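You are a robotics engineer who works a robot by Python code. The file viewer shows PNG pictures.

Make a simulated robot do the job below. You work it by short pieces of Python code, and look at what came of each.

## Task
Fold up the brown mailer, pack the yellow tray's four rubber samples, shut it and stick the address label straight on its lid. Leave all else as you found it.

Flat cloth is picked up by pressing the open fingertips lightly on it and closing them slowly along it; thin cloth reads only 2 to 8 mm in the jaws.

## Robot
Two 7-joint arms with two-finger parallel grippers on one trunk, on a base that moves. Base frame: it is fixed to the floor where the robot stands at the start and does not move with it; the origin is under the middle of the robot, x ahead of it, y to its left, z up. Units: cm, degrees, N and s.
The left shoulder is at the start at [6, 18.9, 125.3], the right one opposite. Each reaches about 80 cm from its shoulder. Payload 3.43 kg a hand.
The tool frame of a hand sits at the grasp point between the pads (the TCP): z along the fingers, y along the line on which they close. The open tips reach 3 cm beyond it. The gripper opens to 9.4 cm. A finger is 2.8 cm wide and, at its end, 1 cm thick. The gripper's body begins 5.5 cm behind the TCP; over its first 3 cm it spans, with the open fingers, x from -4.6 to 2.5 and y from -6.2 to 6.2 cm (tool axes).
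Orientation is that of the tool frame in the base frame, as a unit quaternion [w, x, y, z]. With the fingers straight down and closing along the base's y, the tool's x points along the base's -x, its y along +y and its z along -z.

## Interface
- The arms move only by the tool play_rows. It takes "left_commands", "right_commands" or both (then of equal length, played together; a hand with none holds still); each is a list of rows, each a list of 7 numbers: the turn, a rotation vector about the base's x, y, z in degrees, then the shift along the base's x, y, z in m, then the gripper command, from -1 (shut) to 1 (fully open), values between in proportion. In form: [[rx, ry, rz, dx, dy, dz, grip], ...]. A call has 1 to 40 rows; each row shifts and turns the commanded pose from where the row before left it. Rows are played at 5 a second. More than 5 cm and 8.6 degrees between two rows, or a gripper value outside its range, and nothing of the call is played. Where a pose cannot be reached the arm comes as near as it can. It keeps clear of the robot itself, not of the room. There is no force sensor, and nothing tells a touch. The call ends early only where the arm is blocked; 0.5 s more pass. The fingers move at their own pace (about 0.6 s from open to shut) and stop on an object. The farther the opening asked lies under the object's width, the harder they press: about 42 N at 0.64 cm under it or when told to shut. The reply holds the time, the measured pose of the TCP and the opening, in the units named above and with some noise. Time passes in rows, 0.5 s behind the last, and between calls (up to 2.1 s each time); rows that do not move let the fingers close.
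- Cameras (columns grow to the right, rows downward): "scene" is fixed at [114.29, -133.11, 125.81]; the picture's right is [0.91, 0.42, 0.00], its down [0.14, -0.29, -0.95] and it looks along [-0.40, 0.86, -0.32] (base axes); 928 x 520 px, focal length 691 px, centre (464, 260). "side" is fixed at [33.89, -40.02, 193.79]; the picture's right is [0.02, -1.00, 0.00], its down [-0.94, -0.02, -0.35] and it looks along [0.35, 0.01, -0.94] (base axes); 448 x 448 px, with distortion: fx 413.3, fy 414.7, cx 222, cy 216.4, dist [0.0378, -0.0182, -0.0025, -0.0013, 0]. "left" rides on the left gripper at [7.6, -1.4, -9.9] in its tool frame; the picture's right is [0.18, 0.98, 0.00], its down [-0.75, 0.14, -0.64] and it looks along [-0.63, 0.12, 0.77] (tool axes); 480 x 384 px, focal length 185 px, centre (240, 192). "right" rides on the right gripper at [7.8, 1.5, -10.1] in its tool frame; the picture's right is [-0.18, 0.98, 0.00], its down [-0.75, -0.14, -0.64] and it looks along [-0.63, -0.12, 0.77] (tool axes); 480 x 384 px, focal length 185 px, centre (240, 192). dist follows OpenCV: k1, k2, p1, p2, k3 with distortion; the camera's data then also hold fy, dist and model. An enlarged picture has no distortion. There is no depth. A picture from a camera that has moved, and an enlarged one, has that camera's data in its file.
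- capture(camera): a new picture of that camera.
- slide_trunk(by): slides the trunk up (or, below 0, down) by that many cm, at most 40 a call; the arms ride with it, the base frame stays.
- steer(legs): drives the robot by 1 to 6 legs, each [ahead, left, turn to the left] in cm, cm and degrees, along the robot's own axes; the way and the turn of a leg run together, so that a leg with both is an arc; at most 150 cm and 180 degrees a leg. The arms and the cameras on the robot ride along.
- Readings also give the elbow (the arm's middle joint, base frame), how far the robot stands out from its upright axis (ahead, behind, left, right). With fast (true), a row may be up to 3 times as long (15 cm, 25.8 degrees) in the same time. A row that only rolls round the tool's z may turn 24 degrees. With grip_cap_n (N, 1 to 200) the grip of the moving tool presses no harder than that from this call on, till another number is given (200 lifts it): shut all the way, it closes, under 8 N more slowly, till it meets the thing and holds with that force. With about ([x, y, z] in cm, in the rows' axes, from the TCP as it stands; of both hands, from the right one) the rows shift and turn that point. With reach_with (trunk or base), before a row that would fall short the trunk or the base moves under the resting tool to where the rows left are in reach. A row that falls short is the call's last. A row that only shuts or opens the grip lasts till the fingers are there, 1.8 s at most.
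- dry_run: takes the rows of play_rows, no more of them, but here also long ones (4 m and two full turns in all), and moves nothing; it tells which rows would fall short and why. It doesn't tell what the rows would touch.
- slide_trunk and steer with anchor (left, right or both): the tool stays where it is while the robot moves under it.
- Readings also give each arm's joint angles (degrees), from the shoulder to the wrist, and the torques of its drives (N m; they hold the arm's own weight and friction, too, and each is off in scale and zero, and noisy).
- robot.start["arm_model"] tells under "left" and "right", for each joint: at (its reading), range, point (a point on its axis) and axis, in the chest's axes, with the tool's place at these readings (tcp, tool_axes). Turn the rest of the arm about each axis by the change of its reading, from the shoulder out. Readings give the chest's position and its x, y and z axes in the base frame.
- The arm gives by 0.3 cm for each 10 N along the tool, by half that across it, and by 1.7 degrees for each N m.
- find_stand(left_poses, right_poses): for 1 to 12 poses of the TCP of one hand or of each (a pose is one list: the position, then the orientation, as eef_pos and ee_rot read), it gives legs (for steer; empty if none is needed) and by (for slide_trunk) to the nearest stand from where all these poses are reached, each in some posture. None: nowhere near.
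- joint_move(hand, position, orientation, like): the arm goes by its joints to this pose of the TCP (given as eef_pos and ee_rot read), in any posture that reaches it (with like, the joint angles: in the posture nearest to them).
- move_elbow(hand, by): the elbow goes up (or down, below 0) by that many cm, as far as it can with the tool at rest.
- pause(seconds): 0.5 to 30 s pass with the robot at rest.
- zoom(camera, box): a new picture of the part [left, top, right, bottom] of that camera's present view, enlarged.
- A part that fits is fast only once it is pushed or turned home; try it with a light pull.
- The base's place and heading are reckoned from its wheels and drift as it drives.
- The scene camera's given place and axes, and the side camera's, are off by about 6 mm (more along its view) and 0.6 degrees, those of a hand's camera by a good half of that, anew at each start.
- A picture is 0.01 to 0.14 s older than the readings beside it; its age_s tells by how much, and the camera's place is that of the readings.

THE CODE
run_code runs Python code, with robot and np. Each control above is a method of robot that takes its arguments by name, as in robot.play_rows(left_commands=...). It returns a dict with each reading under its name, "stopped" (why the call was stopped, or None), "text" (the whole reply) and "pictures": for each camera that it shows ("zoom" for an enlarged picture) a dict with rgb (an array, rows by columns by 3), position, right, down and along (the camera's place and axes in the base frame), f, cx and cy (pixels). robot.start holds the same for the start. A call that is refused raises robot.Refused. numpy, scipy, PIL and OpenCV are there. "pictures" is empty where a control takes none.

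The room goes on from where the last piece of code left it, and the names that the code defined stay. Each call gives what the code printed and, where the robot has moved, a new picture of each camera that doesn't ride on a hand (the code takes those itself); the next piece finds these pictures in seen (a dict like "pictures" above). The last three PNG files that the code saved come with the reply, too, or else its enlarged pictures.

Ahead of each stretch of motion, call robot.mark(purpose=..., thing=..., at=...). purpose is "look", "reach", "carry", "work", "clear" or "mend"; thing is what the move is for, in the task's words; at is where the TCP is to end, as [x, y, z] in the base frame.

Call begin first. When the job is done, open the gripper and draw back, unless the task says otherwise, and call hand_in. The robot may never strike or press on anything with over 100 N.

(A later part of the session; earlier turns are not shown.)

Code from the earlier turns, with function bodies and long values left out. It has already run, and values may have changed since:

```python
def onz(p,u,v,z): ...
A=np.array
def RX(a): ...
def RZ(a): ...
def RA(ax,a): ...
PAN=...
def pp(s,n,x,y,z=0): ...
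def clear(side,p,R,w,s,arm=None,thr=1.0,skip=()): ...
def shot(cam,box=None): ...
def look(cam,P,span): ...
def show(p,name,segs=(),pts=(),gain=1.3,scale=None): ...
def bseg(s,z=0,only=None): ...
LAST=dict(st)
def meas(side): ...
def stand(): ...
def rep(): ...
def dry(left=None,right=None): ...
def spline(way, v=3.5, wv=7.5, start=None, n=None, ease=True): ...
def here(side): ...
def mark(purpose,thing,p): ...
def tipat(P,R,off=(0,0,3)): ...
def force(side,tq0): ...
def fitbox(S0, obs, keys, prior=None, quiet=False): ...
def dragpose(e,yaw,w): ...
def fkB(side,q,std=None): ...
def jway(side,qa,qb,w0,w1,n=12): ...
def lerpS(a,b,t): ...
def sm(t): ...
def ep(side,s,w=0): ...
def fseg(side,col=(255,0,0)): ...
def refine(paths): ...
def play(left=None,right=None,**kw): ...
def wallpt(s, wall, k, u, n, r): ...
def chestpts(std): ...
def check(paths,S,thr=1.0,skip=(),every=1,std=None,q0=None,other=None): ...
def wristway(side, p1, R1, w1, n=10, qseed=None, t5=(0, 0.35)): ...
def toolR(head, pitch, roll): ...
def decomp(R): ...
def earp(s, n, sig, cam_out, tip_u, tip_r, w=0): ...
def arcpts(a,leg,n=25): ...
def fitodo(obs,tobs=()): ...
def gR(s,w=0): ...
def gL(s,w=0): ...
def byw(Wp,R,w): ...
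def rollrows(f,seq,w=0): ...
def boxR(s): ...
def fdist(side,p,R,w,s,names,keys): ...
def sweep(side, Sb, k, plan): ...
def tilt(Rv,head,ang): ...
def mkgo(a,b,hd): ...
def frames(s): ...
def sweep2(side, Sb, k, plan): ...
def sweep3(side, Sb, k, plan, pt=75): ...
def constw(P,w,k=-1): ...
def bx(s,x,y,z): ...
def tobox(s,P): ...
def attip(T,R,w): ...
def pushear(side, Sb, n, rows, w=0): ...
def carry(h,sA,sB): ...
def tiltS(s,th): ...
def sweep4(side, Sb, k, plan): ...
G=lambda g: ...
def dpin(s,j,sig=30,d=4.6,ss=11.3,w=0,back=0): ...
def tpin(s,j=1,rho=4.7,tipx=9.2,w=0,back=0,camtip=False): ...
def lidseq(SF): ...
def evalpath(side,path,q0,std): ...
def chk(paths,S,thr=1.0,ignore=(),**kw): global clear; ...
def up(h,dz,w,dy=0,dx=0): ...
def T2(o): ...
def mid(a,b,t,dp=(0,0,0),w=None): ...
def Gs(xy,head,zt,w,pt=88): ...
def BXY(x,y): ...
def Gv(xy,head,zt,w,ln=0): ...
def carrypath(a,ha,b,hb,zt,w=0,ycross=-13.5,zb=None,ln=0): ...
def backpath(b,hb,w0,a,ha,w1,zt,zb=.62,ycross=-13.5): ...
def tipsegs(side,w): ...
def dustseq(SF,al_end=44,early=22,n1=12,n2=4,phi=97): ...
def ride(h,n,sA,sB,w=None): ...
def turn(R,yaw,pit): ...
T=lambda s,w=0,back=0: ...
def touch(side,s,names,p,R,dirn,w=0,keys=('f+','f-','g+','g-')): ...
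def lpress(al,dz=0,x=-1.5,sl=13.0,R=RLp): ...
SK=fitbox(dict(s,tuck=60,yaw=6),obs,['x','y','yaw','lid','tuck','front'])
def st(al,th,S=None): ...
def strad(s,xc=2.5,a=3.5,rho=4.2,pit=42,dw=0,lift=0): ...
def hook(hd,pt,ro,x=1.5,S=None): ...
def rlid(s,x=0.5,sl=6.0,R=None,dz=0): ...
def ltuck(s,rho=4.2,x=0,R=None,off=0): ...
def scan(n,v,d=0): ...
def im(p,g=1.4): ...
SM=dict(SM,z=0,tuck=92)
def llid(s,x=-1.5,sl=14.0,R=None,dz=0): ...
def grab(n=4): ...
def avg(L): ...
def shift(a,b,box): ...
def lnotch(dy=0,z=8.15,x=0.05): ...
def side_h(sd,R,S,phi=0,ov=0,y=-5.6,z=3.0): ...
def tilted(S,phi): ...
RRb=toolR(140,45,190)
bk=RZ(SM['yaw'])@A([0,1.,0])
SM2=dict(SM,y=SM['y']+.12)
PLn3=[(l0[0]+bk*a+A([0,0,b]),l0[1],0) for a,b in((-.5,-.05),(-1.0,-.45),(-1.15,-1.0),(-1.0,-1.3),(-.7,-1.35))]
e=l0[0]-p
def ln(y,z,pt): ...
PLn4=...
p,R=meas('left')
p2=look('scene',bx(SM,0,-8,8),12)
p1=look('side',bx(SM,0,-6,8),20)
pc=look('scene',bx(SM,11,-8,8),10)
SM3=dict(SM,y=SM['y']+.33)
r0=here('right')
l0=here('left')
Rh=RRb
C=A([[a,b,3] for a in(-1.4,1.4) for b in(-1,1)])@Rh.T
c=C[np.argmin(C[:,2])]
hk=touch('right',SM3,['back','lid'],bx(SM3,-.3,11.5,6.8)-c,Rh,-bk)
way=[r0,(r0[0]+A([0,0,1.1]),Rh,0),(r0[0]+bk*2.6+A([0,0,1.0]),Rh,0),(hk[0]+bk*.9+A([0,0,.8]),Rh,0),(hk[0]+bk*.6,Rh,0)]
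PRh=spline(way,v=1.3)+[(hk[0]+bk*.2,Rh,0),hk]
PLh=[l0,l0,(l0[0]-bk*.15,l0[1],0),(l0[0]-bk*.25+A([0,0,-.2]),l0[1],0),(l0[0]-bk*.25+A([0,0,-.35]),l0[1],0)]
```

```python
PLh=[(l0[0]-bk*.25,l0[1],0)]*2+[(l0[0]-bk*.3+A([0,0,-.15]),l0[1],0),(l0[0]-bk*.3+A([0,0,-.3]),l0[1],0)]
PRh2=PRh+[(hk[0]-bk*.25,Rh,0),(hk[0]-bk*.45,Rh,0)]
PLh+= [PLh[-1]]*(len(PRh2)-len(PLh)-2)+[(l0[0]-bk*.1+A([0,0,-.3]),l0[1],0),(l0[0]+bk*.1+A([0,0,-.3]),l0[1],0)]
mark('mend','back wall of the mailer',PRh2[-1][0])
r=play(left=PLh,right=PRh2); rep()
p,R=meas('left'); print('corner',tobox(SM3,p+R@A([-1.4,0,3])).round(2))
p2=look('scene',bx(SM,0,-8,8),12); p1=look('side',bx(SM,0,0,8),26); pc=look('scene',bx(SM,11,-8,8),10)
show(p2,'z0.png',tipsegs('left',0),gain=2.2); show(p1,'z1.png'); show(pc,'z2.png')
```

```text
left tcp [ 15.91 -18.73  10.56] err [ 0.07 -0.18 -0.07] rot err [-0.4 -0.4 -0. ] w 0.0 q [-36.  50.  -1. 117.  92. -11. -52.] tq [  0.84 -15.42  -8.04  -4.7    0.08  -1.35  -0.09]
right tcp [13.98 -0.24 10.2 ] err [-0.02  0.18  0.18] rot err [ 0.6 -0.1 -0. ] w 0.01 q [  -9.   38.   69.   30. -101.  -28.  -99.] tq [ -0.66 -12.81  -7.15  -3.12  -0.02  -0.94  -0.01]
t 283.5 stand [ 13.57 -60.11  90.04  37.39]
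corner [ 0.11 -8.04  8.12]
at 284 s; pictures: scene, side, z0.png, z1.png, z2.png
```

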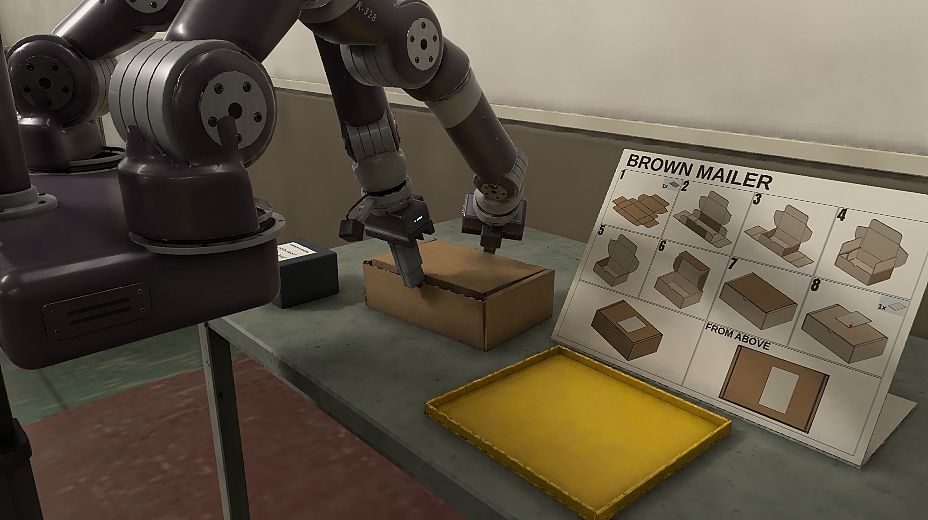

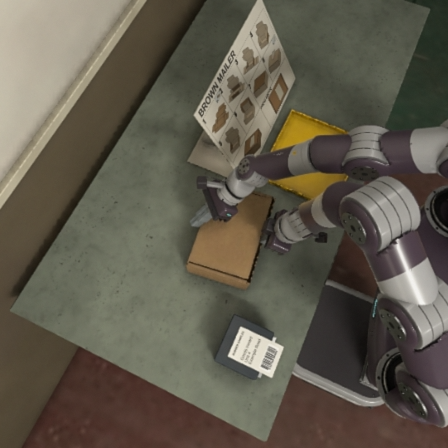

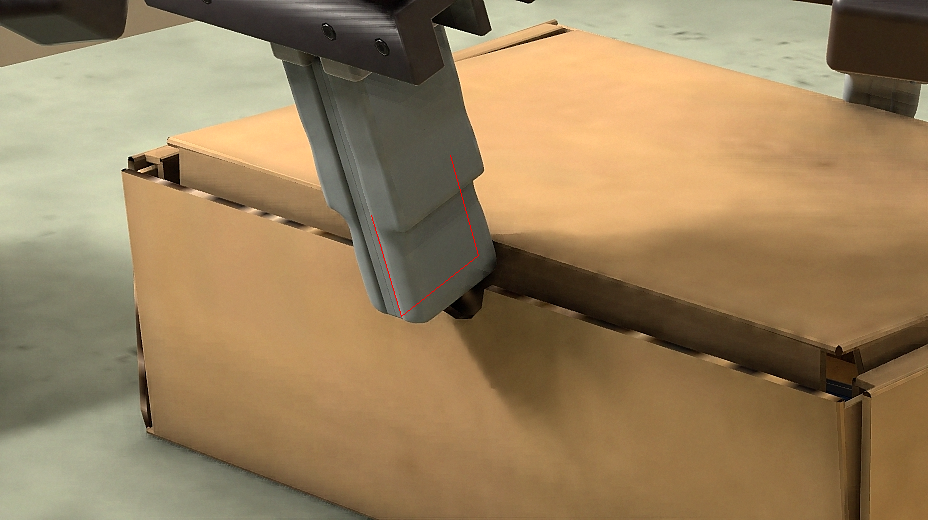

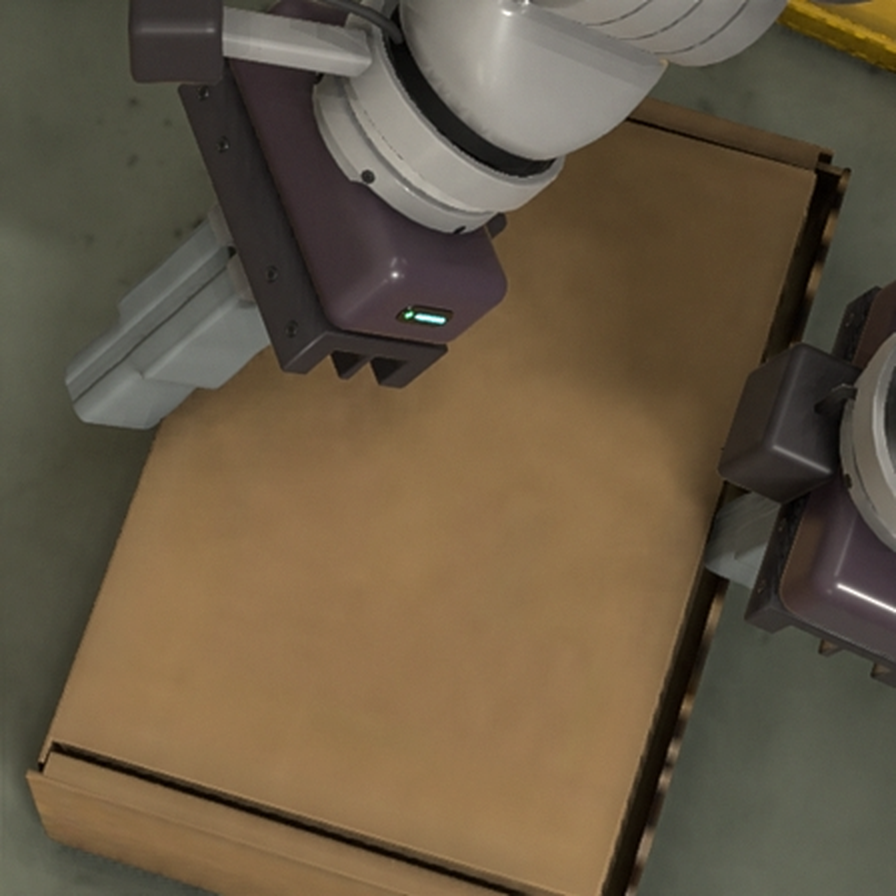

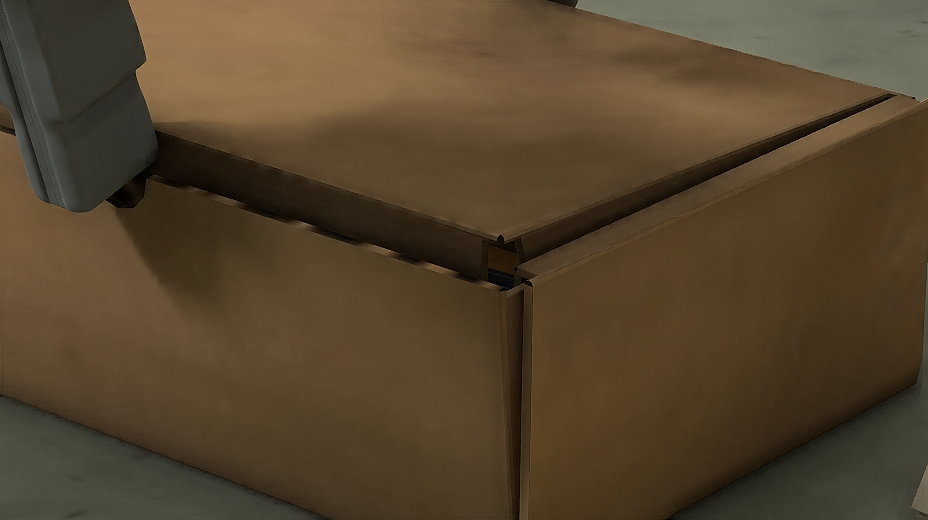

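```python
l0=here('left'); r0=here('right')
PLu=[(l0[0]+bk*a+A([0,0,b]),l0[1],0) for a,b in((.15,-.03),(.3,-.03),(.33,.0),(.36,.2),(.39,.4),(.42,.6))]
PRu=[(r0[0]-bk*a,r0[1],0) for a in(.12,.25)]
mark('mend','tuck of the lid',PLu[-1][0])
r=play(left=PLu,right=PRu); rep()
p,R=meas('left'); print('corner',tobox(SM3,p+R@A([-1.4,0,3])).round(2))
p2=look('scene',bx(SM,0,-8,8),12); pc=look('scene',bx(SM,11,-8,8),10)
show(p2,'z0.png',tipsegs('left',0),gain=2.2); show(pc,'z2.png')
```

```text
left tcp [ 15.73 -18.39  11.02] err [-0.08 -0.25 -0.21] rot err [-0.8 -0.2 -0.1] w 0.0 q [-36.  50.  -4. 118.  98. -11. -59.] tq [  1.41 -15.78  -8.82  -6.07  -0.13  -2.03  -0.11]
right tcp [13.98 -0.05 10.2 ] err [-0.04  0.62  0.18] rot err [ 0.9  0.1 -0.1] w 0.01 q [  -9.   38.   70.   29. -100.  -28. -100.] tq [ -0.86 -11.53  -5.91  -1.14  -0.54  -1.56   0.08]
t 285.1 stand [ 13.56 -60.08  90.04  37.4 ]
corner [-0.05 -7.7   8.57]
at 285 s; pictures: scene, side, z0.png, z2.png
```

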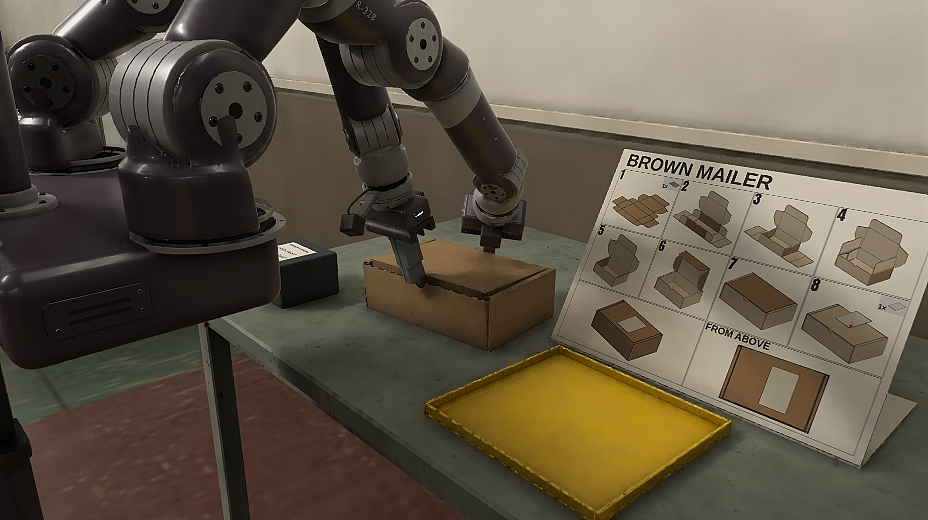

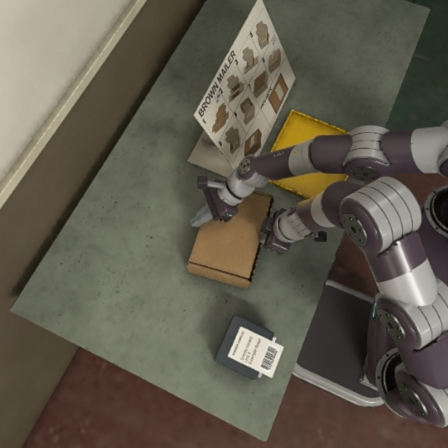

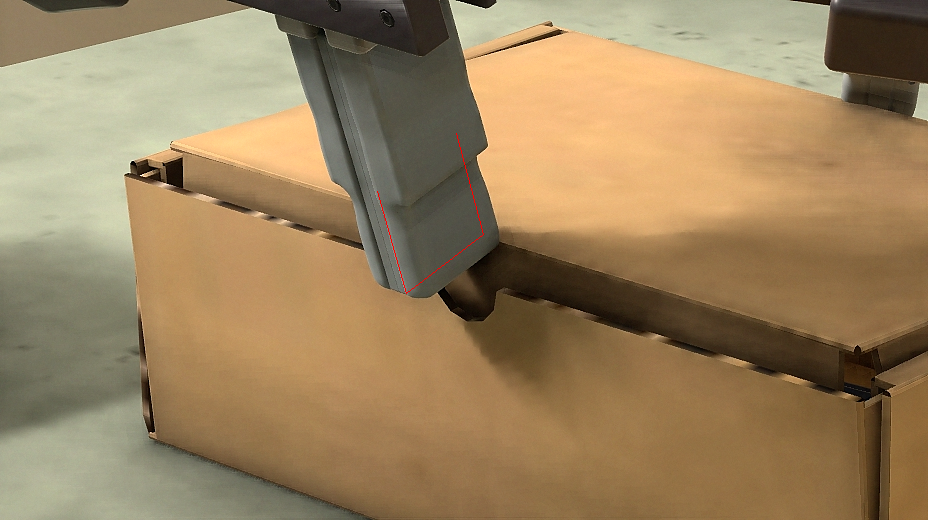

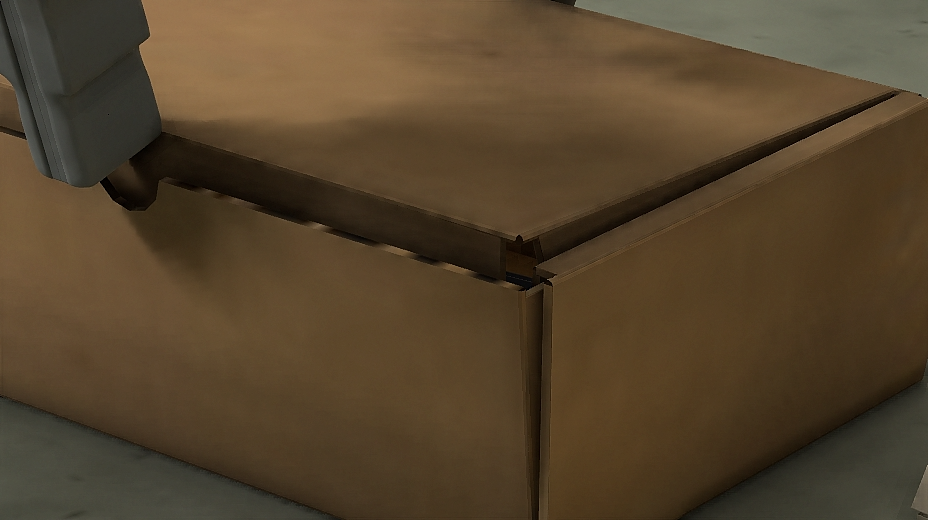

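```python
l0=here('left'); r0=here('right')
def lpad(S,y,z,ro,w=4.0,pt=79,x=0):
    Rn=toolR(90+S['yaw'],pt,ro); sg=1 if Rn[1,1]<0 else -1
    return (bx(S,x,y,z)-Rn@A([0,sg*w/2,3]),Rn,w)
S4_=dict(SM3,yaw=6.6,y=SM3['y']-.1)
for ro in (90,-90):
    pre=lpad(S4_,-9.0,9.3,ro)
    way=[l0,(l0[0]-bk*.7+A([0,0,.5]),l0[1],0),mid(l0,pre,.45,dp=(0,-.6,.9)),pre]
    P_=spline(way,v=1.2,wv=8.3); print(ro); chk({'left':P_},S4_,.5,ignore=('tuck',)); dry(left=P_)
    globals()['PLp%d'%(ro>0)]=P_
```

```text
90
0 [('left', {'lid:f+': 0.3}), ('hands', 'wrist', 2.3)]
1 [('hands', 'wrist', 2.4)]
4 [('hands', 'wrist', 2.3)]
5 [('hands', 'wrist', 2.2)]
6 [('hands', 'wrist', 2.0)]
7 [('hands', 'wrist', 1.8)]
8 [('left', {}, ('IK', 0.4, [-34.0, 53.0, -12.0, 119.0, 138.0, -12.0, -162.0])), ('hands', 'wrist', 1.7)]
9 [('left', {}, ('IK', 0.8, [-34.0, 54.0, -12.0, 118.0, 135.0, -12.0, -167.0])), ('hands', 'wrist', 1.5)]
10 [('left', {}, ('IK', 1.3, [-34.0, 54.0, -12.0, 119.0, 131.0, -12.0, -170.0])), ('hands', 'wrist', 1.3)]
11 [('left', {}, ('IK', 1.8, [-34.0, 54.0, -12.0, 119.0, 125.0, -11.0, -172.0])), ('hands', 'wrist', 1.0)]
12 [('left', {}, ('IK', 2.1, [-34.0, 54.0, -12.0, 119.0, 122.0, -11.0, -172.0])), ('hands', 'wrist', 0.9)]
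n 13 end q {'left': [-34.0, 54.0, -12.0, 119.0, 122.0, -11.0, -172.0]}
dry: left hand would fall short: row 10, 11, 12 (row 10: joint 7 at its end (1 is at the shoulder); short by 0.3 cm and 6.0 degrees; another posture of the arm reaches the last pose; with reach_with the robot looks for a place from which the rows are in reach)
-90
0 [('left', {'lid:f+': 0.4}), ('hands', 'wrist', 2.3)]
1 [('hands', 'wrist', 2.1)]
2 [('hands', 'wrist', 1.8)]
3 [('hands', 'wrist', 1.6)]
4 [('hands', 'wrist', 1.4)]
5 [('hands', 'wrist', 1.2)]
6 [('hands', 'wrist', 1.1)]
7 [('hands', 'wrist', 0.9)]
9 [('hands', 'stalk', 0.6)]
10 [('hands', 'stalk', -0.3)]
11 [('hands', 'cam', -0.9)]
12 [('hands', 'cam', -1.0)]
n 13 end q {'left': [-33.0, 55.0, -12.0, 113.0, 155.0, -17.0, -27.0]}
dry: left hand would fall short: row 13 (row 13: the arm would meet the other arm; short by 0.1 cm and 4.0 degrees; the last pose is in reach with the trunk moved by 5.0 cm; with reach_with the robot looks for a place from which the rows are in reach)
at 285 s; pictures: scene, side
```

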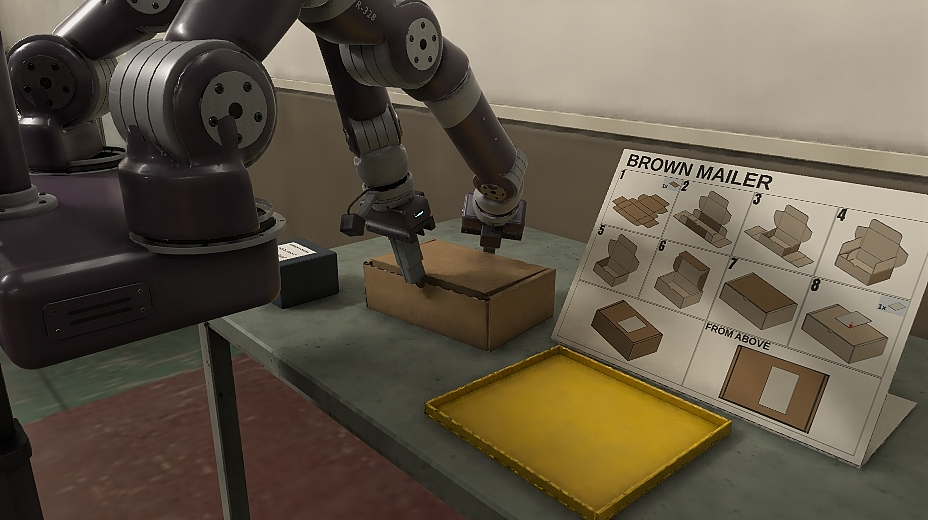

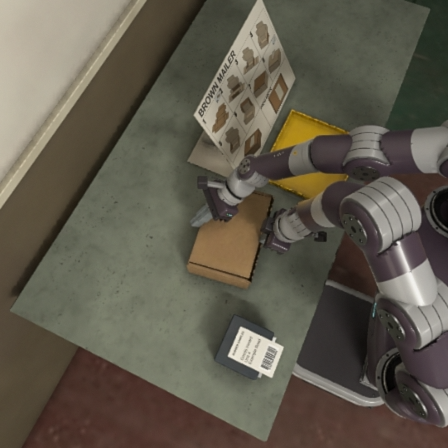

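```python
def lpad(S,y,z,lean,w=4.0,tilt=11,x=-1.0):
    Rn=RZ(S['yaw'])@RX(tilt)@toolR(0,90-lean,0); sg=1 if Rn[1,1]<0 else -1
    return (bx(S,x,y,z)-Rn@A([1.4,sg*w/2,3]),Rn,w)
for lean in (15,25,35,45):
    pre=lpad(S4_,-9.0,9.0,lean)
    way=[l0,(l0[0]-bk*.7+A([0,0,.5]),l0[1],0),mid(l0,pre,.45,dp=(0,-.6,.9)),pre]
    P_=spline(way,v=1.2,wv=8.3); print(lean,A(decomp(pre[1])).round()); chk({'left':P_},S4_,.8,ignore=('tuck',)); dry(left=P_)
```

```text
15 [42. 71. 37.]
0 [('left', {'front:f+': 0.8, 'lid:f+': 0.3}), ('hands', 'wrist', 2.3)]
n 13 end q {'left': [-26.0, 22.0, 47.0, 85.0, 37.0, 12.0, -94.0]}
dry: every row is in reach
25 [29. 63. 25.]
0 [('left', {'front:f+': 0.8, 'lid:f+': 0.4}), ('hands', 'wrist', 2.3)]
n 13 end q {'left': [-20.0, 8.0, 74.0, 67.0, 59.0, 20.0, -120.0]}
dry: every row is in reach
35 [22. 54. 19.]
0 [('left', {'lid:f+': 0.4}), ('hands', 'wrist', 2.3)]
5 [('left', {'lid:f+': 0.8})]
n 13 end q {'left': [-14.0, 5.0, 84.0, 60.0, 76.0, 30.0, -140.0]}
dry: every row is in reach
45 [17. 44. 15.]
0 [('left', {'front:f+': 0.8, 'lid:f+': 0.3}), ('hands', 'wrist', 2.3)]
5 [('left', {'lid:f+': 0.6})]
6 [('left', {'lid:f+': 0.7})]
7 [('left', {'lid:f+': 0.8})]
n 14 end q {'left': [-9.0, 34.0, 38.0, 97.0, -75.0, -42.0, 0.0]}
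dry: every row is in reach
at 285 s; pictures: scene, side
```

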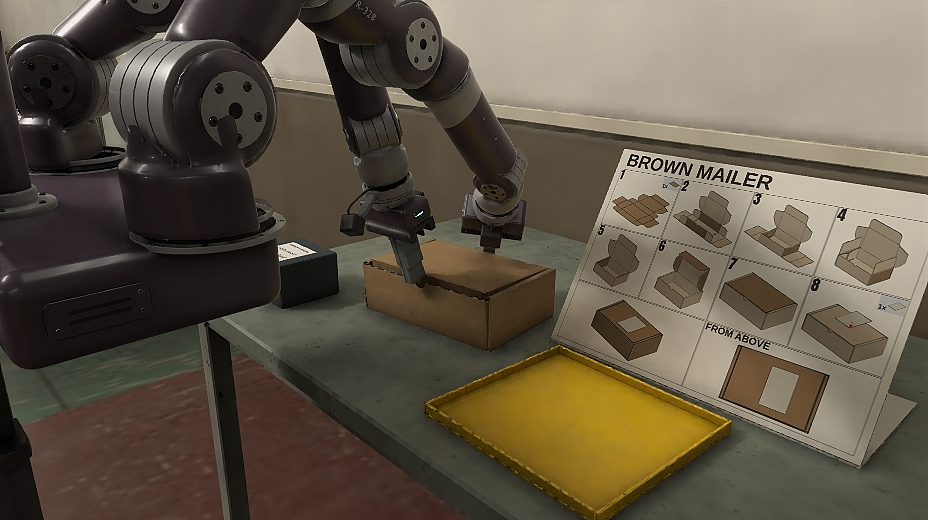

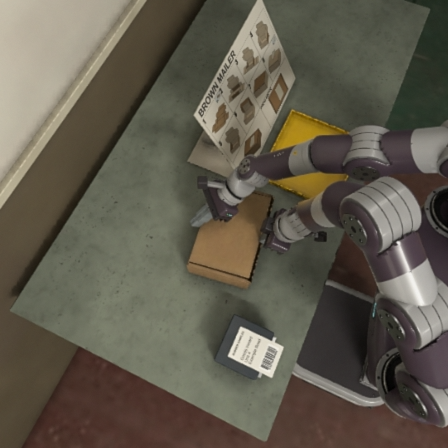

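```python
pre=lpad(S4_,-8.95,9.0,43,w=6.5,tilt=14,x=0)
Rm1=toolR(80,58,5); Rm2=toolR(50,49,12)
tipc=lambda h: h[0]+3*h[1][:,2]
way=[l0,(l0[0]-bk*.7+A([0,0,.5]),l0[1],0),attip(bx(S4_,0,-9.0,10.2),Rm1,1.5),attip(bx(S4_,.4,-7.6,11.2),Rm2,4.5),pre]
P_=spline(way,v=1.4,wv=8.3); chk({'left':P_},S4_,.8,ignore=('tuck',)); dry(left=P_)
print([q.round()[4:].tolist() for q in evalpath('left',P_,LAST['left_joint angles'],stand())[2]])
```

```text
0 [('left', {'lid:f+': 0.4}), ('hands', 'wrist', 2.3)]
12 [('hands', 'g+', 1.7)]
13 [('hands', 'g+', 1.4)]
n 14 end q {'left': [-11.0, 36.0, 32.0, 100.0, -70.0, -39.0, -4.0]}
dry: every row is in reach
[[100.0, -12.0, -60.0], [77.0, -14.0, -41.0], [58.0, -18.0, -28.0], [43.0, -22.0, -20.0], [28.0, -25.0, -14.0], [15.0, -27.0, -10.0], [3.0, -30.0, -9.0], [-9.0, -32.0, -8.0], [-19.0, -35.0, -9.0], [-30.0, -36.0, -9.0], [-41.0, -37.0, -9.0], [-53.0, -38.0, -7.0], [-65.0, -39.0, -5.0], [-70.0, -39.0, -4.0]]
at 285 s; pictures: scene, side
```

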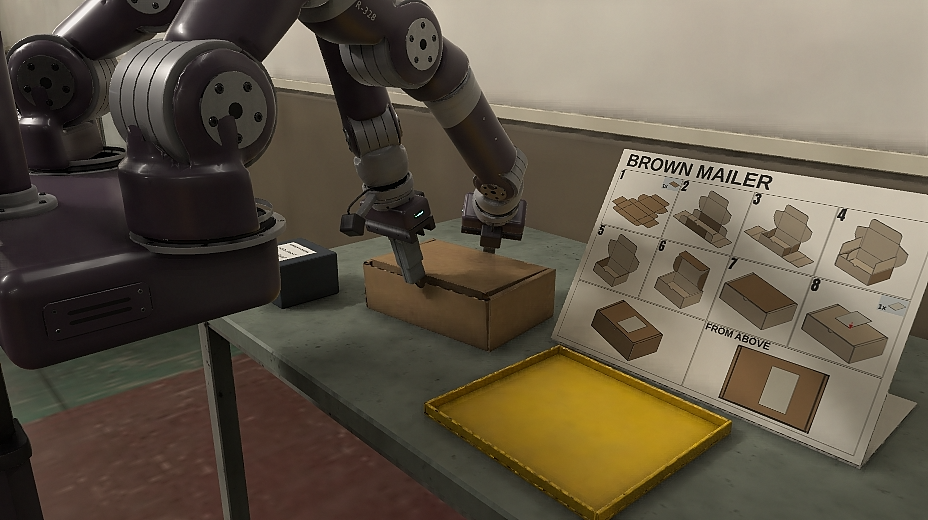

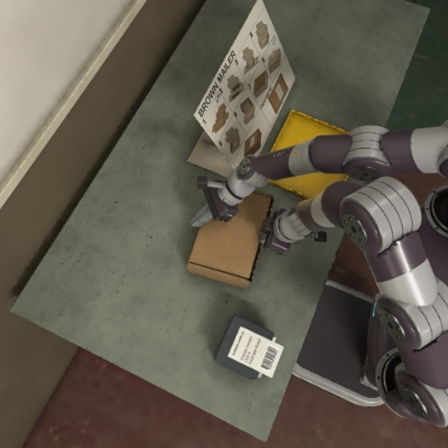

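```python
pre=lpad(S4_,-8.95,8.9,43,w=5.0,tilt=17,x=0)
way=[l0,(l0[0]-bk*.7+A([0,0,.5]),l0[1],0),attip(bx(S4_,0,-9.0,10.2),Rm1,1.2),attip(bx(S4_,.4,-7.9,11.0),Rm2,3.6),pre]
P_=spline(way,v=1.4,wv=8.3); PRe=[(r0[0]+bk*.3,r0[1],0)]
chk({'left':P_,'right':PRe},S4_,.8,ignore=('tuck','back'))
mark('mend','tuck of the lid',pre[0])
r=play(left=P_,right=PRe); rep()
p2=look('scene',bx(SM,0,-8,8),12); pw=look('scene',bx(SK,0,-3,6),38); p1=look('side',bx(SM,0,0,8),36); p3=shot('left')
show(p2,'z0.png',tipsegs('left',5),gain=2.2); show(p1,'z1.png'); show(pw,'z2.png')
```

```text
0 [('left', {'lid:f+': 0.4}), ('right', {'lid:f-': -0.2}), ('hands', 'wrist', 2.4)]
1 [('right', {'lid:f-': -0.2})]
n 14 end q {'left': [-12.0, 34.0, 35.0, 101.0, -63.0, -40.0, -12.0], 'right': [-9.0, 40.0, 61.0, 39.0, -95.0, -28.0, -106.0]}
left tcp [ 14.61 -16.12  12.55] err [-0.11  0.02 -0.09] rot err [-0.2  0.2  0. ] w 4.99 q [-12.  42.  22. 110. -60. -42. -16.] tq [ -0.36 -14.18  -7.    -1.78   0.23  -1.01  -0.07]
right tcp [13.99 -0.41 10.17] err [-0.01 -0.04  0.15] rot err [0.1 0.  0.2] w 0.01 q [  -9.   38.   69.   30. -101.  -28.  -99.] tq [ -0.56 -12.18  -8.15  -3.49   0.09  -0.39  -0.02]
t 288.3 stand [ 13.4  -60.04  90.04  37.62]
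at 288 s; pictures: scene, side, z0.png, z1.png, z2.png
```

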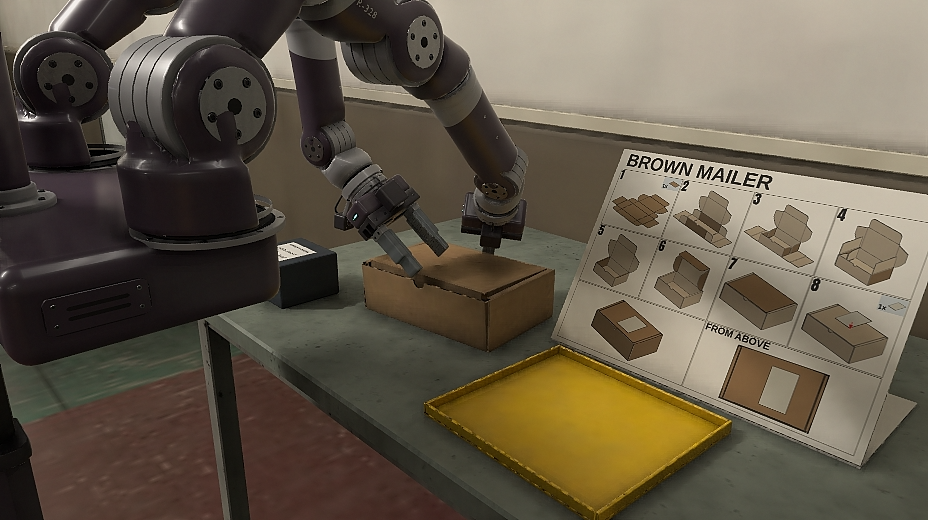

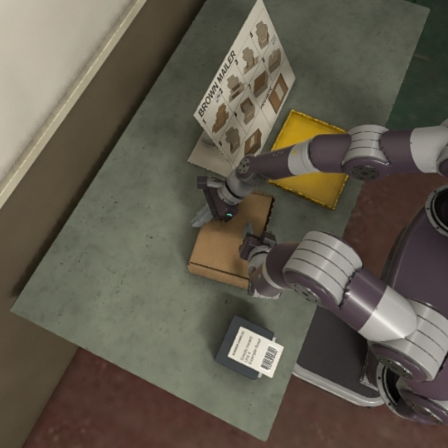

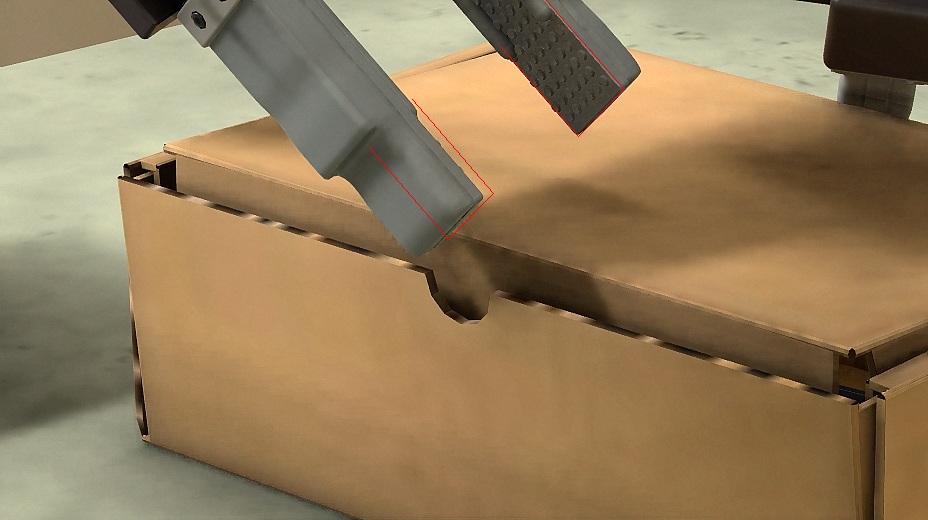

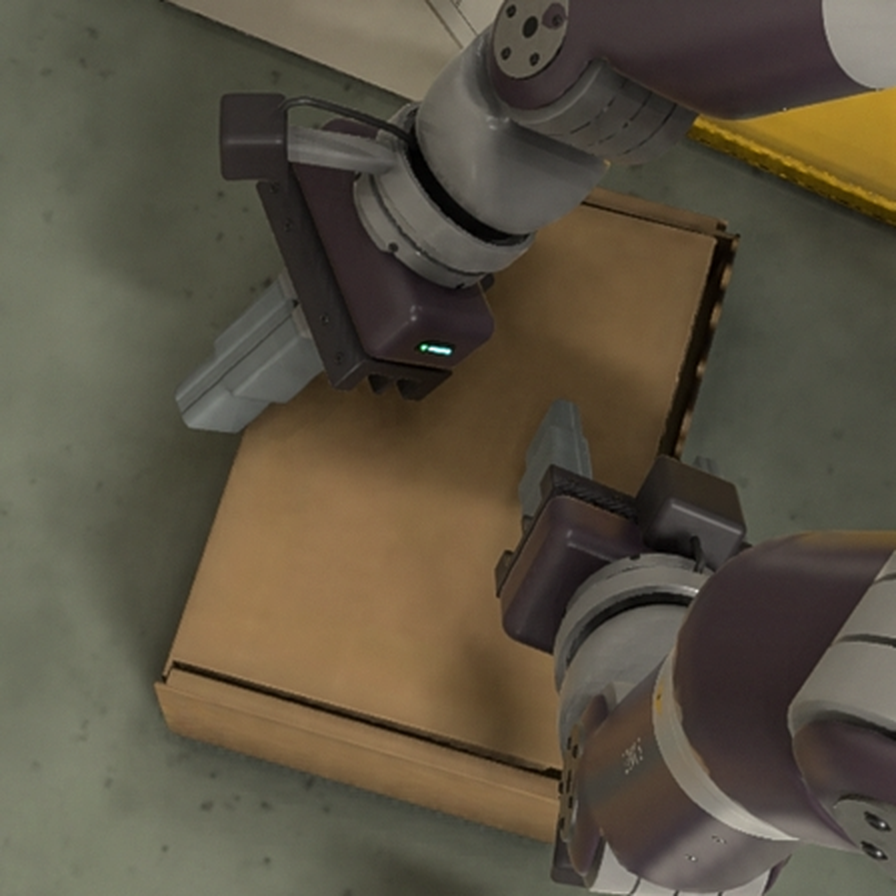

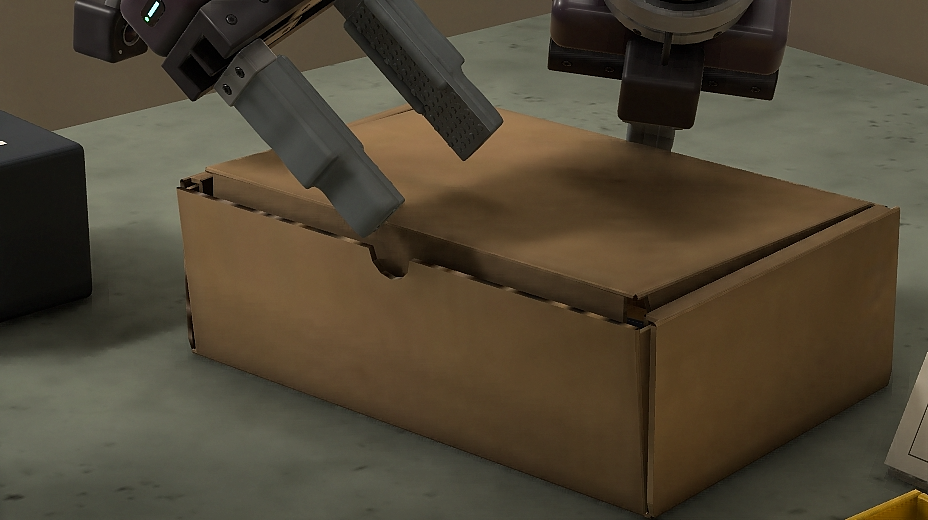

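```python
obs=[(p1,2,{('lid',11.42,31.79,-.15):(715,238),('lid',-11.42,15.95,-.15):(176,661),('oL',-20.37,8.25,-.15):(155,682),('oL',-12.53,8.25,-.15):(172,731),('front',12.22,-15.85,-.15):(740,236)}),
     (pw,1,{('lid',11.42,31.79,-.15):(637,296),('lid',-11.42,31.79,-.15):(205,169),('front',-12.22,-15.85,-.15):(176,189),('front',12.22,-15.85,-.15):(639,331),('front',-12.22,-8.13,-.15):(194,353),('oR',20.37,8.25,-.15):(900,207),('oR',20.37,-8.25,-.15):(653,323),('oR',12.53,8.25,-.15):(890,384),('lid',11.42,15.95,-.15):(871,203)})]
SN=fitbox(SM,obs,['x','y','yaw','lid','front','z']); SN['z']=0
p,R=meas('left'); print('pad corner',tobox(SN,p+R@A([1.4,-2.5,3])).round(2),'far',tobox(SN,p+R@A([1.4,2.5,3])).round(2), clear('right',*meas('right'),.01,SN,thr=1))
Rf,tf=frames(SN)['front']
def onplane(pic,u,v,n,P0):
    o=pic['position']; d=onz(pic,u,v,0)-o; return o+d*((P0-o)@n)/(d@n)
for uv in((427,273),(490,294),(462,324)): print(tobox(SN,onplane(p2,*uv,Rf[:,2],pp(SN,'front',0,-15,-.15))).round(2))
show(p3,'z0.png',bseg(SN,z=-.15,only=['lid','front'])+tipsegs('left',5))
```

```text
{'x': 15.12, 'y': -8.71, 'yaw': 7.34, 'lid': 85.5, 'front': 85.07, 'z': -0.04} res [ 0.03  0.    0.03 -0.17  0.04  0.11 -0.04  0.06 -0.01 -0.03 -0.11 -0.    0.03 -0.    0.06  0.04 -0.13 -0.02  0.12  0.03 -0.03  0.04  0.15  0.03  0.04 -0.05
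 -0.13 -0.07]
pad corner [-0.46 -8.78  8.81] far [-0.39 -4.   10.26] {'back:f-': -0.0, 'lid:f-': -0.1}
[-1.09 -8.94  7.84]
[ 1.02 -8.94  7.79]
[-0.03 -8.85  6.72]
at 288 s; pictures: z0.png
```

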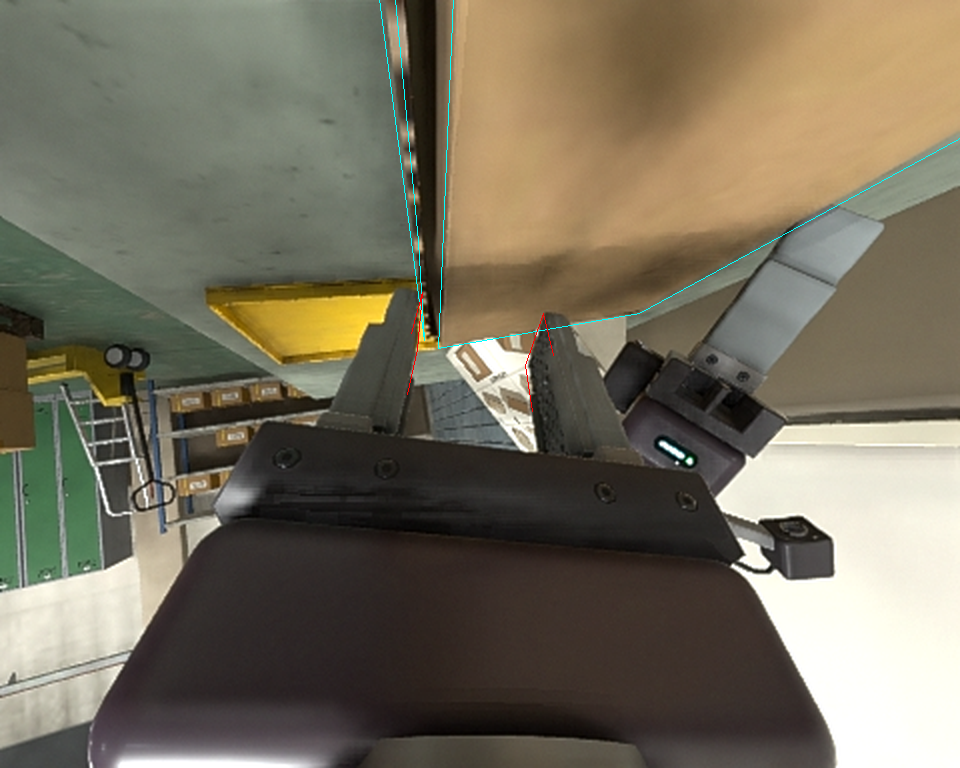

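```python
l0=here('left'); r0=here('right'); Rb=frames(SN)['base'][0]; bk=Rb[:,1]; c0=A([-.46,-8.78,8.81])
pts=[(-.15,-8.65,8.4),(.05,-8.55,7.9),(.05,-8.4,7.65),(.05,-8.1,7.62),(.05,-7.85,7.62),(.05,-7.7,7.65),(.05,-7.66,7.85),(.05,-7.63,8.1),(.05,-7.6,8.3)]
PLu=[(l0[0]+Rb@(A(c)-c0),l0[1],l0[2]) for c in pts]
PRu=[r0]*3+[(r0[0]-bk*a,r0[1],0) for a in(.1,.2)]
mark('mend','tuck of the lid',PLu[-1][0])
r=play(left=PLu,right=PRu); rep()
p,R=meas('left'); print('pad corner',tobox(SN,p+R@A([1.4,-2.5,3])).round(2))
p2=look('scene',bx(SM,0,-8,8),12); pc=look('scene',bx(SM,11,-8,8),10); pw=look('scene',bx(SK,0,-3,6),38)
show(p2,'z0.png',tipsegs('left',5),gain=2.2); show(pc,'z1.png'); show(pw,'z2.png')
```

```text
left tcp [ 15.07 -15.1   12.07] err [-0.01 -0.19 -0.06] rot err [-0.7  0.1 -0.3] w 5.07 q [-12.  44.  21. 107. -62. -41. -13.] tq [  0.21 -15.42  -8.77  -5.55   1.09  -1.27  -0.27]
right tcp [13.98 -0.43 10.17] err [-0.04  0.14  0.15] rot err [0.3 0.1 0.2] w 0.01 q [  -9.   38.   69.   29. -100.  -28. -100.] tq [ -0.36 -12.35  -6.77  -2.28  -0.18  -0.87   0.01]
t 290.6 stand [ 13.4  -60.03  90.04  37.61]
pad corner [ 0.12 -7.86  8.34]
at 291 s; pictures: scene, side, z0.png, z1.png, z2.png
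```

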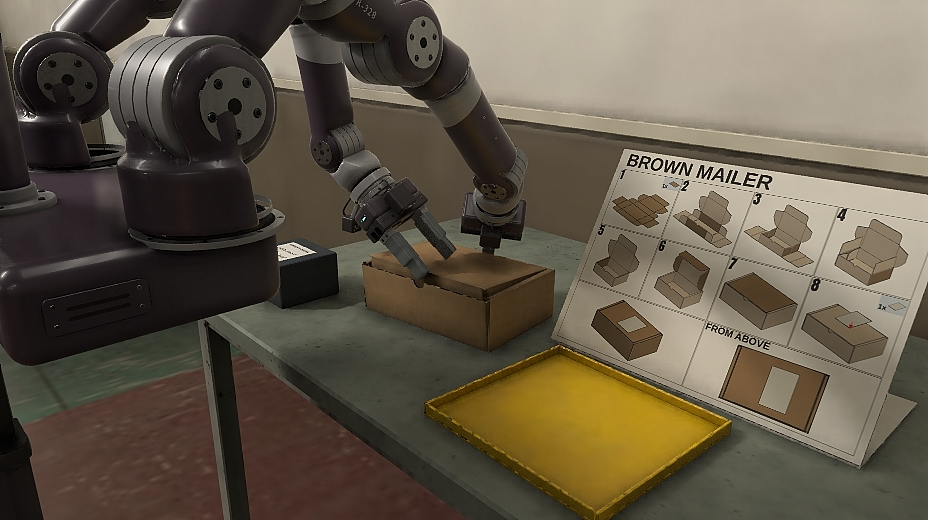

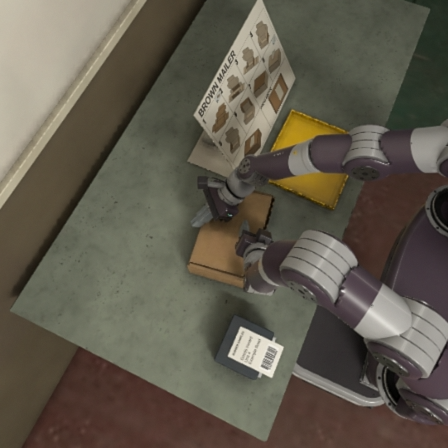

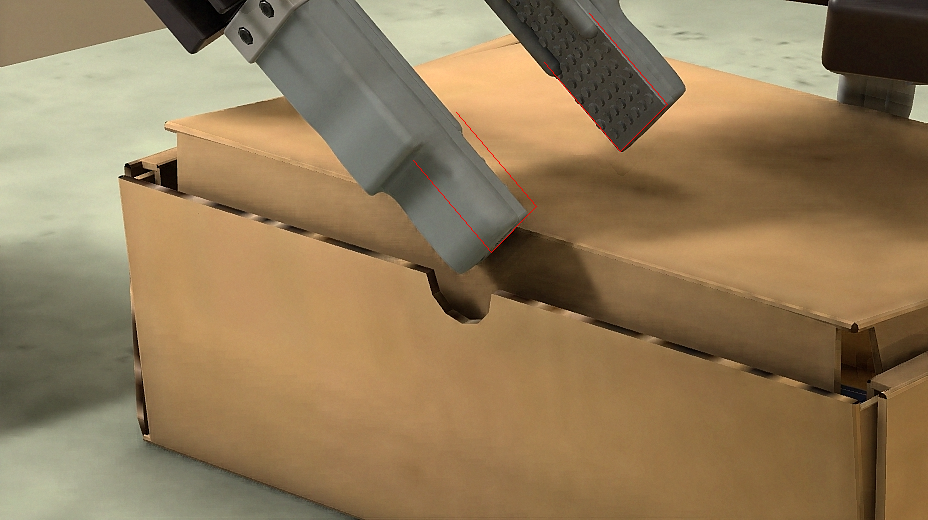

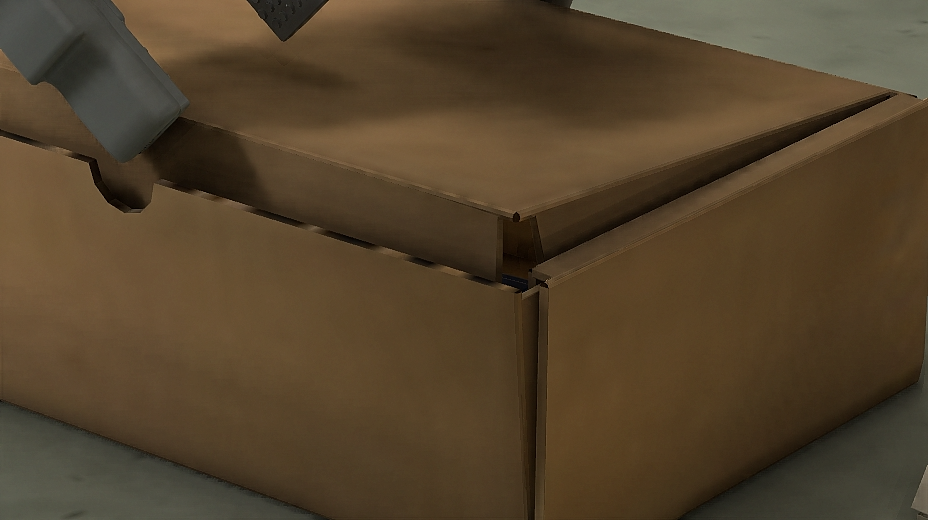

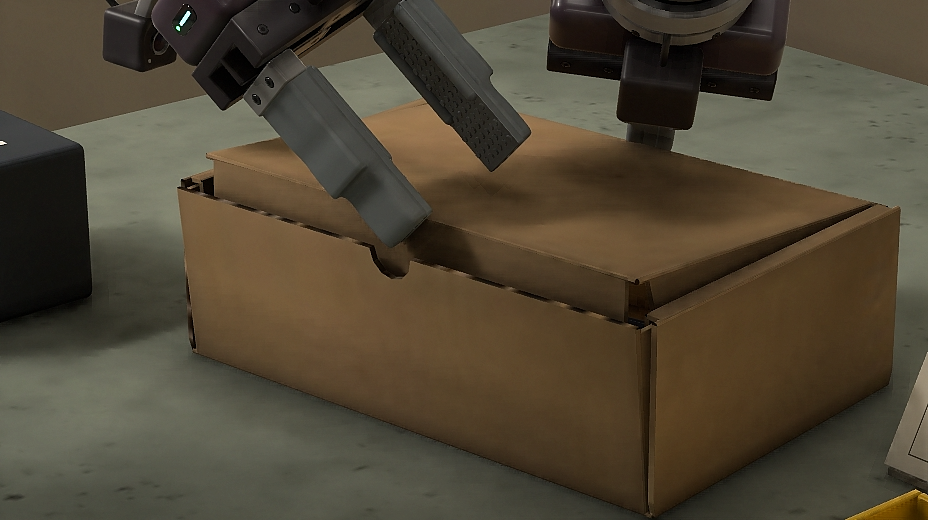

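```python
SO=dict(SN,lid=SN['lid']-2.2)
YG,ZG=-5.4,4.3
def side_h(sd,R,S,phi=0,ov=0,hr=0,y=YG,z=ZG):
    sg=-1 if sd=='left' else 1; Rb=frames(S)['base'][0]; n=sg*Rb[:,0]; R=RA(Rb[:,0],-hr)@R
    C=A([[a,b,3] for a in(-1.4,1.4) for b in(-1,1)])@R.T; c=C[np.argmin(C@n)]
    v=RX(-phi)@A([0,y-8.28,z]); return (bx(S,sg*(12.7-ov),8.28+v[1],v[2])-c,R,0)
ph=[0,10,20,30,38,47,56]; hrs=[0,0,0,0,3,11,20]
allp=tuple(PAN)
for RL_,RR_ in ((toolR(75,46,0),toolR(122,38,180)),(toolR(78,42,0),toolR(120,35,180)),(toolR(68,50,0),toolR(128,42,180))):
    print('--'); L_=[side_h('left',RL_,SO,f,0,h) for f,h in zip(ph,hrs)]; R_=[side_h('right',RR_,SO,f,0,h) for f,h in zip(ph,hrs)]
    chk({'left':L_,'right':R_},[tilted(SO,f) for f in ph],1.8,skip=allp)
    print([q.round()[4:].tolist() for q in evalpath('left',L_,LAST['left_joint angles'],stand())[2]]); print([q.round()[4:].tolist() for q in evalpath('right',R_,LAST['right_joint angles'],stand())[2]])
    print([ {k:v for k,v in clear(sd,*h[0],SO,thr=.5).items() if k[0]=='o'} for sd,h in(('left',L_),('right',R_))], fdist('left',*L_[0][:2],.01,SO,['oL'],('g+','g-')),fdist('right',*R_[0][:2],.01,SO,['oR'],('g+','g-')))
```

```text
--
0 [('left', {'disp:body': 0.3})]
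n 7 end q {'left': [-2.0, 44.0, 2.0, 113.0, -80.0, -12.0, 72.0], 'right': [8.0, 29.0, 43.0, 75.0, -107.0, -27.0, -101.0]}
[[-5.0, -62.0, -2.0], [-5.0, -58.0, -2.0], [-7.0, -53.0, -2.0], [-8.0, -48.0, -1.0], [-12.0, -38.0, 2.0], [-26.0, -22.0, 18.0], [-80.0, -12.0, 72.0]]
[[-56.0, -45.0, -168.0], [-58.0, -43.0, -165.0], [-60.0, -41.0, -161.0], [-62.0, -39.0, -156.0], [-69.0, -35.0, -146.0], [-89.0, -29.0, -122.0], [-107.0, -27.0, -101.0]]
[{'oL:f-': 0.1}, {'oR:f-': 0.1}] 0.23923099659799166 0.48106612509055535
--
0 [('left', {'disp:body': 0.1})]
n 7 end q {'left': [-3.0, 37.0, 14.0, 110.0, -46.0, -13.0, 42.0], 'right': [8.0, 24.0, 53.0, 71.0, -100.0, -26.0, -107.0]}
[[-1.0, -69.0, -0.0], [-1.0, -65.0, -1.0], [-2.0, -60.0, -1.0], [-3.0, -55.0, -1.0], [-6.0, -46.0, 1.0], [-15.0, -28.0, 10.0], [-46.0, -13.0, 42.0]]
[[-52.0, -49.0, -171.0], [-53.0, -47.0, -168.0], [-54.0, -45.0, -165.0], [-56.0, -42.0, -160.0], [-62.0, -37.0, -152.0], [-80.0, -30.0, -129.0], [-100.0, -26.0, -107.0]]
[{'oL:f-': 0.1}, {'oR:f-': 0.1}] 0.2578269714399105 0.41822370955334265
--
0 [('left', {'disp:body': 0.8, 'label:cam': 1.7})]
1 [('left', {'disp:cam': 1.2})]
n 7 end q {'left': [0.0, 47.0, -2.0, 110.0, -113.0, -18.0, 98.0], 'right': [9.0, 48.0, 8.0, 93.0, -115.0, -31.0, -100.0]}
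[[-14.0, -54.0, -5.0], [-15.0, -49.0, -4.0], [-17.0, -45.0, -2.0], [-19.0, -40.0, 0.0], [-26.0, -31.0, 7.0], [-53.0, -18.0, 36.0], [-113.0, -18.0, 98.0]]
[[-69.0, -41.0, -161.0], [-71.0, -40.0, -157.0], [-74.0, -38.0, -152.0], [-77.0, -37.0, -146.0], [-86.0, -34.0, -135.0], [-102.0, -32.0, -115.0], [-116.0, -31.0, -99.0]]
[{'oL:f-': 0.1}, {'oR:f-': 0.1}] 0.4180722368152736 0.6031669957541435
at 291 s; pictures: none, as the robot has not moved
```

```python
res=[]
for hd in (62,70,78):
  for pt in (48,54,60):
    for ro in (-30,-15,0,15,30):
        RL_=toolR(hd,pt,ro); h=side_h('left',RL_,SO,0,-.8); h1=side_h('left',RL_,SO,0,0)
        c=clear('left',*h,SO,thr=4,skip=allp); m=min([v for k,v in c.items() if k!='table']+[4]); g=fdist('left',*h1[:2],.01,SO,['oL','front'],('g+','g-'))
        if m>1.3 and g>.25:
            e=evalpath('left',[side_h('left',RL_,SO,f) for f in(0,28,56)],[-5,40,25,110,-10,-50,0],stand())
            print(hd,pt,ro,m,c.get('table'),round(g,2),e[2][0].round()[4:],e[2][-1].round()[4:])
```

```text
62 60 -15 1.5 2.7 0.36 [-20. -36.  10.] [-59. -15.  49.]
62 60 15 1.4 2.9 0.41 [-21. -34. -19.] [-64. -15.  24.]
62 60 30 1.5 3.1 0.48 [-22. -33. -33.] [-67. -14.  13.]
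70 60 30 1.6 3.1 0.31 [-11. -35. -32.] [-45. -12.  -0.]
at 291 s; pictures: none, as the robot has not moved
```

```python
RLs=toolR(62,59,25); RRs=toolR(126,42,195)
l0=here('left'); r0=here('right')
La=side_h('left',RLs,SO,0,-.7); Ra=side_h('right',RRs,SO,0,-.7)
ex=Rb[:,0]
wayL=[l0,(l0[0]-bk*.75+A([0,0,.05]),l0[1],l0[2]),(l0[0]-bk*1.3-ex*1.5+A([0,0,1.6]),mid(l0,La,.12)[1],4.5),(La[0]+ex*3.5+A([0,0,7.6]),mid(l0,La,.7)[1],1.0),(La[0]-ex*.3+A([0,0,4.6]),RLs,0),La]
wayR=[r0,(r0[0]+bk*.6+A([0,0,.2]),r0[1],0),(r0[0]+bk*.2+ex*1.0+A([0,0,3.2]),r0[1],0),(bx(SO,9,0,14.2),mid(r0,Ra,.55)[1],0),(Ra[0]+ex*.8+A([0,0,5.2]),RRs,0),Ra]
n=14
PLs=[(l0[0]-bk*.35,l0[1],l0[2])]+spline([(l0[0]-bk*.35,l0[1],l0[2])]+wayL[1:],v=2.6,n=n); PRs=[(r0[0]+bk*.3,r0[1],0)]+spline([(r0[0]+bk*.3,r0[1],0)]+wayR[1:],v=2.6,n=n)
chk({'left':PLs,'right':PRs},SO,.9); dry(left=PLs,right=PRs)
```

```text
0 [('left', {'front:f-': 0.2, 'lid:f-': 0.1, 'tuck:f-': -0.1}), ('right', {'back:f-': -0.0, 'lid:f-': -0.1}), ('hands', 'g+', 2.5)]
1 [('left', {'front:f-': 0.8, 'lid:f-': 0.6, 'tuck:f-': 0.5}), ('right', {'back:f-': 0.8, 'lid:f-': 0.8})]
13 [('left', {'oL:f-': 0.8})]
14 [('left', {'oL:f-': 0.7}), ('right', {'eFR:f-': 0.9, 'oR:f-': 0.6})]
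n 15 end q {'left': [-2.0, 33.0, 44.0, 104.0, -25.0, -32.0, -26.0], 'right': [17.0, 20.0, 87.0, 61.0, -63.0, -42.0, -151.0]}
dry: every row is in reach
at 291 s; pictures: scene, side
```

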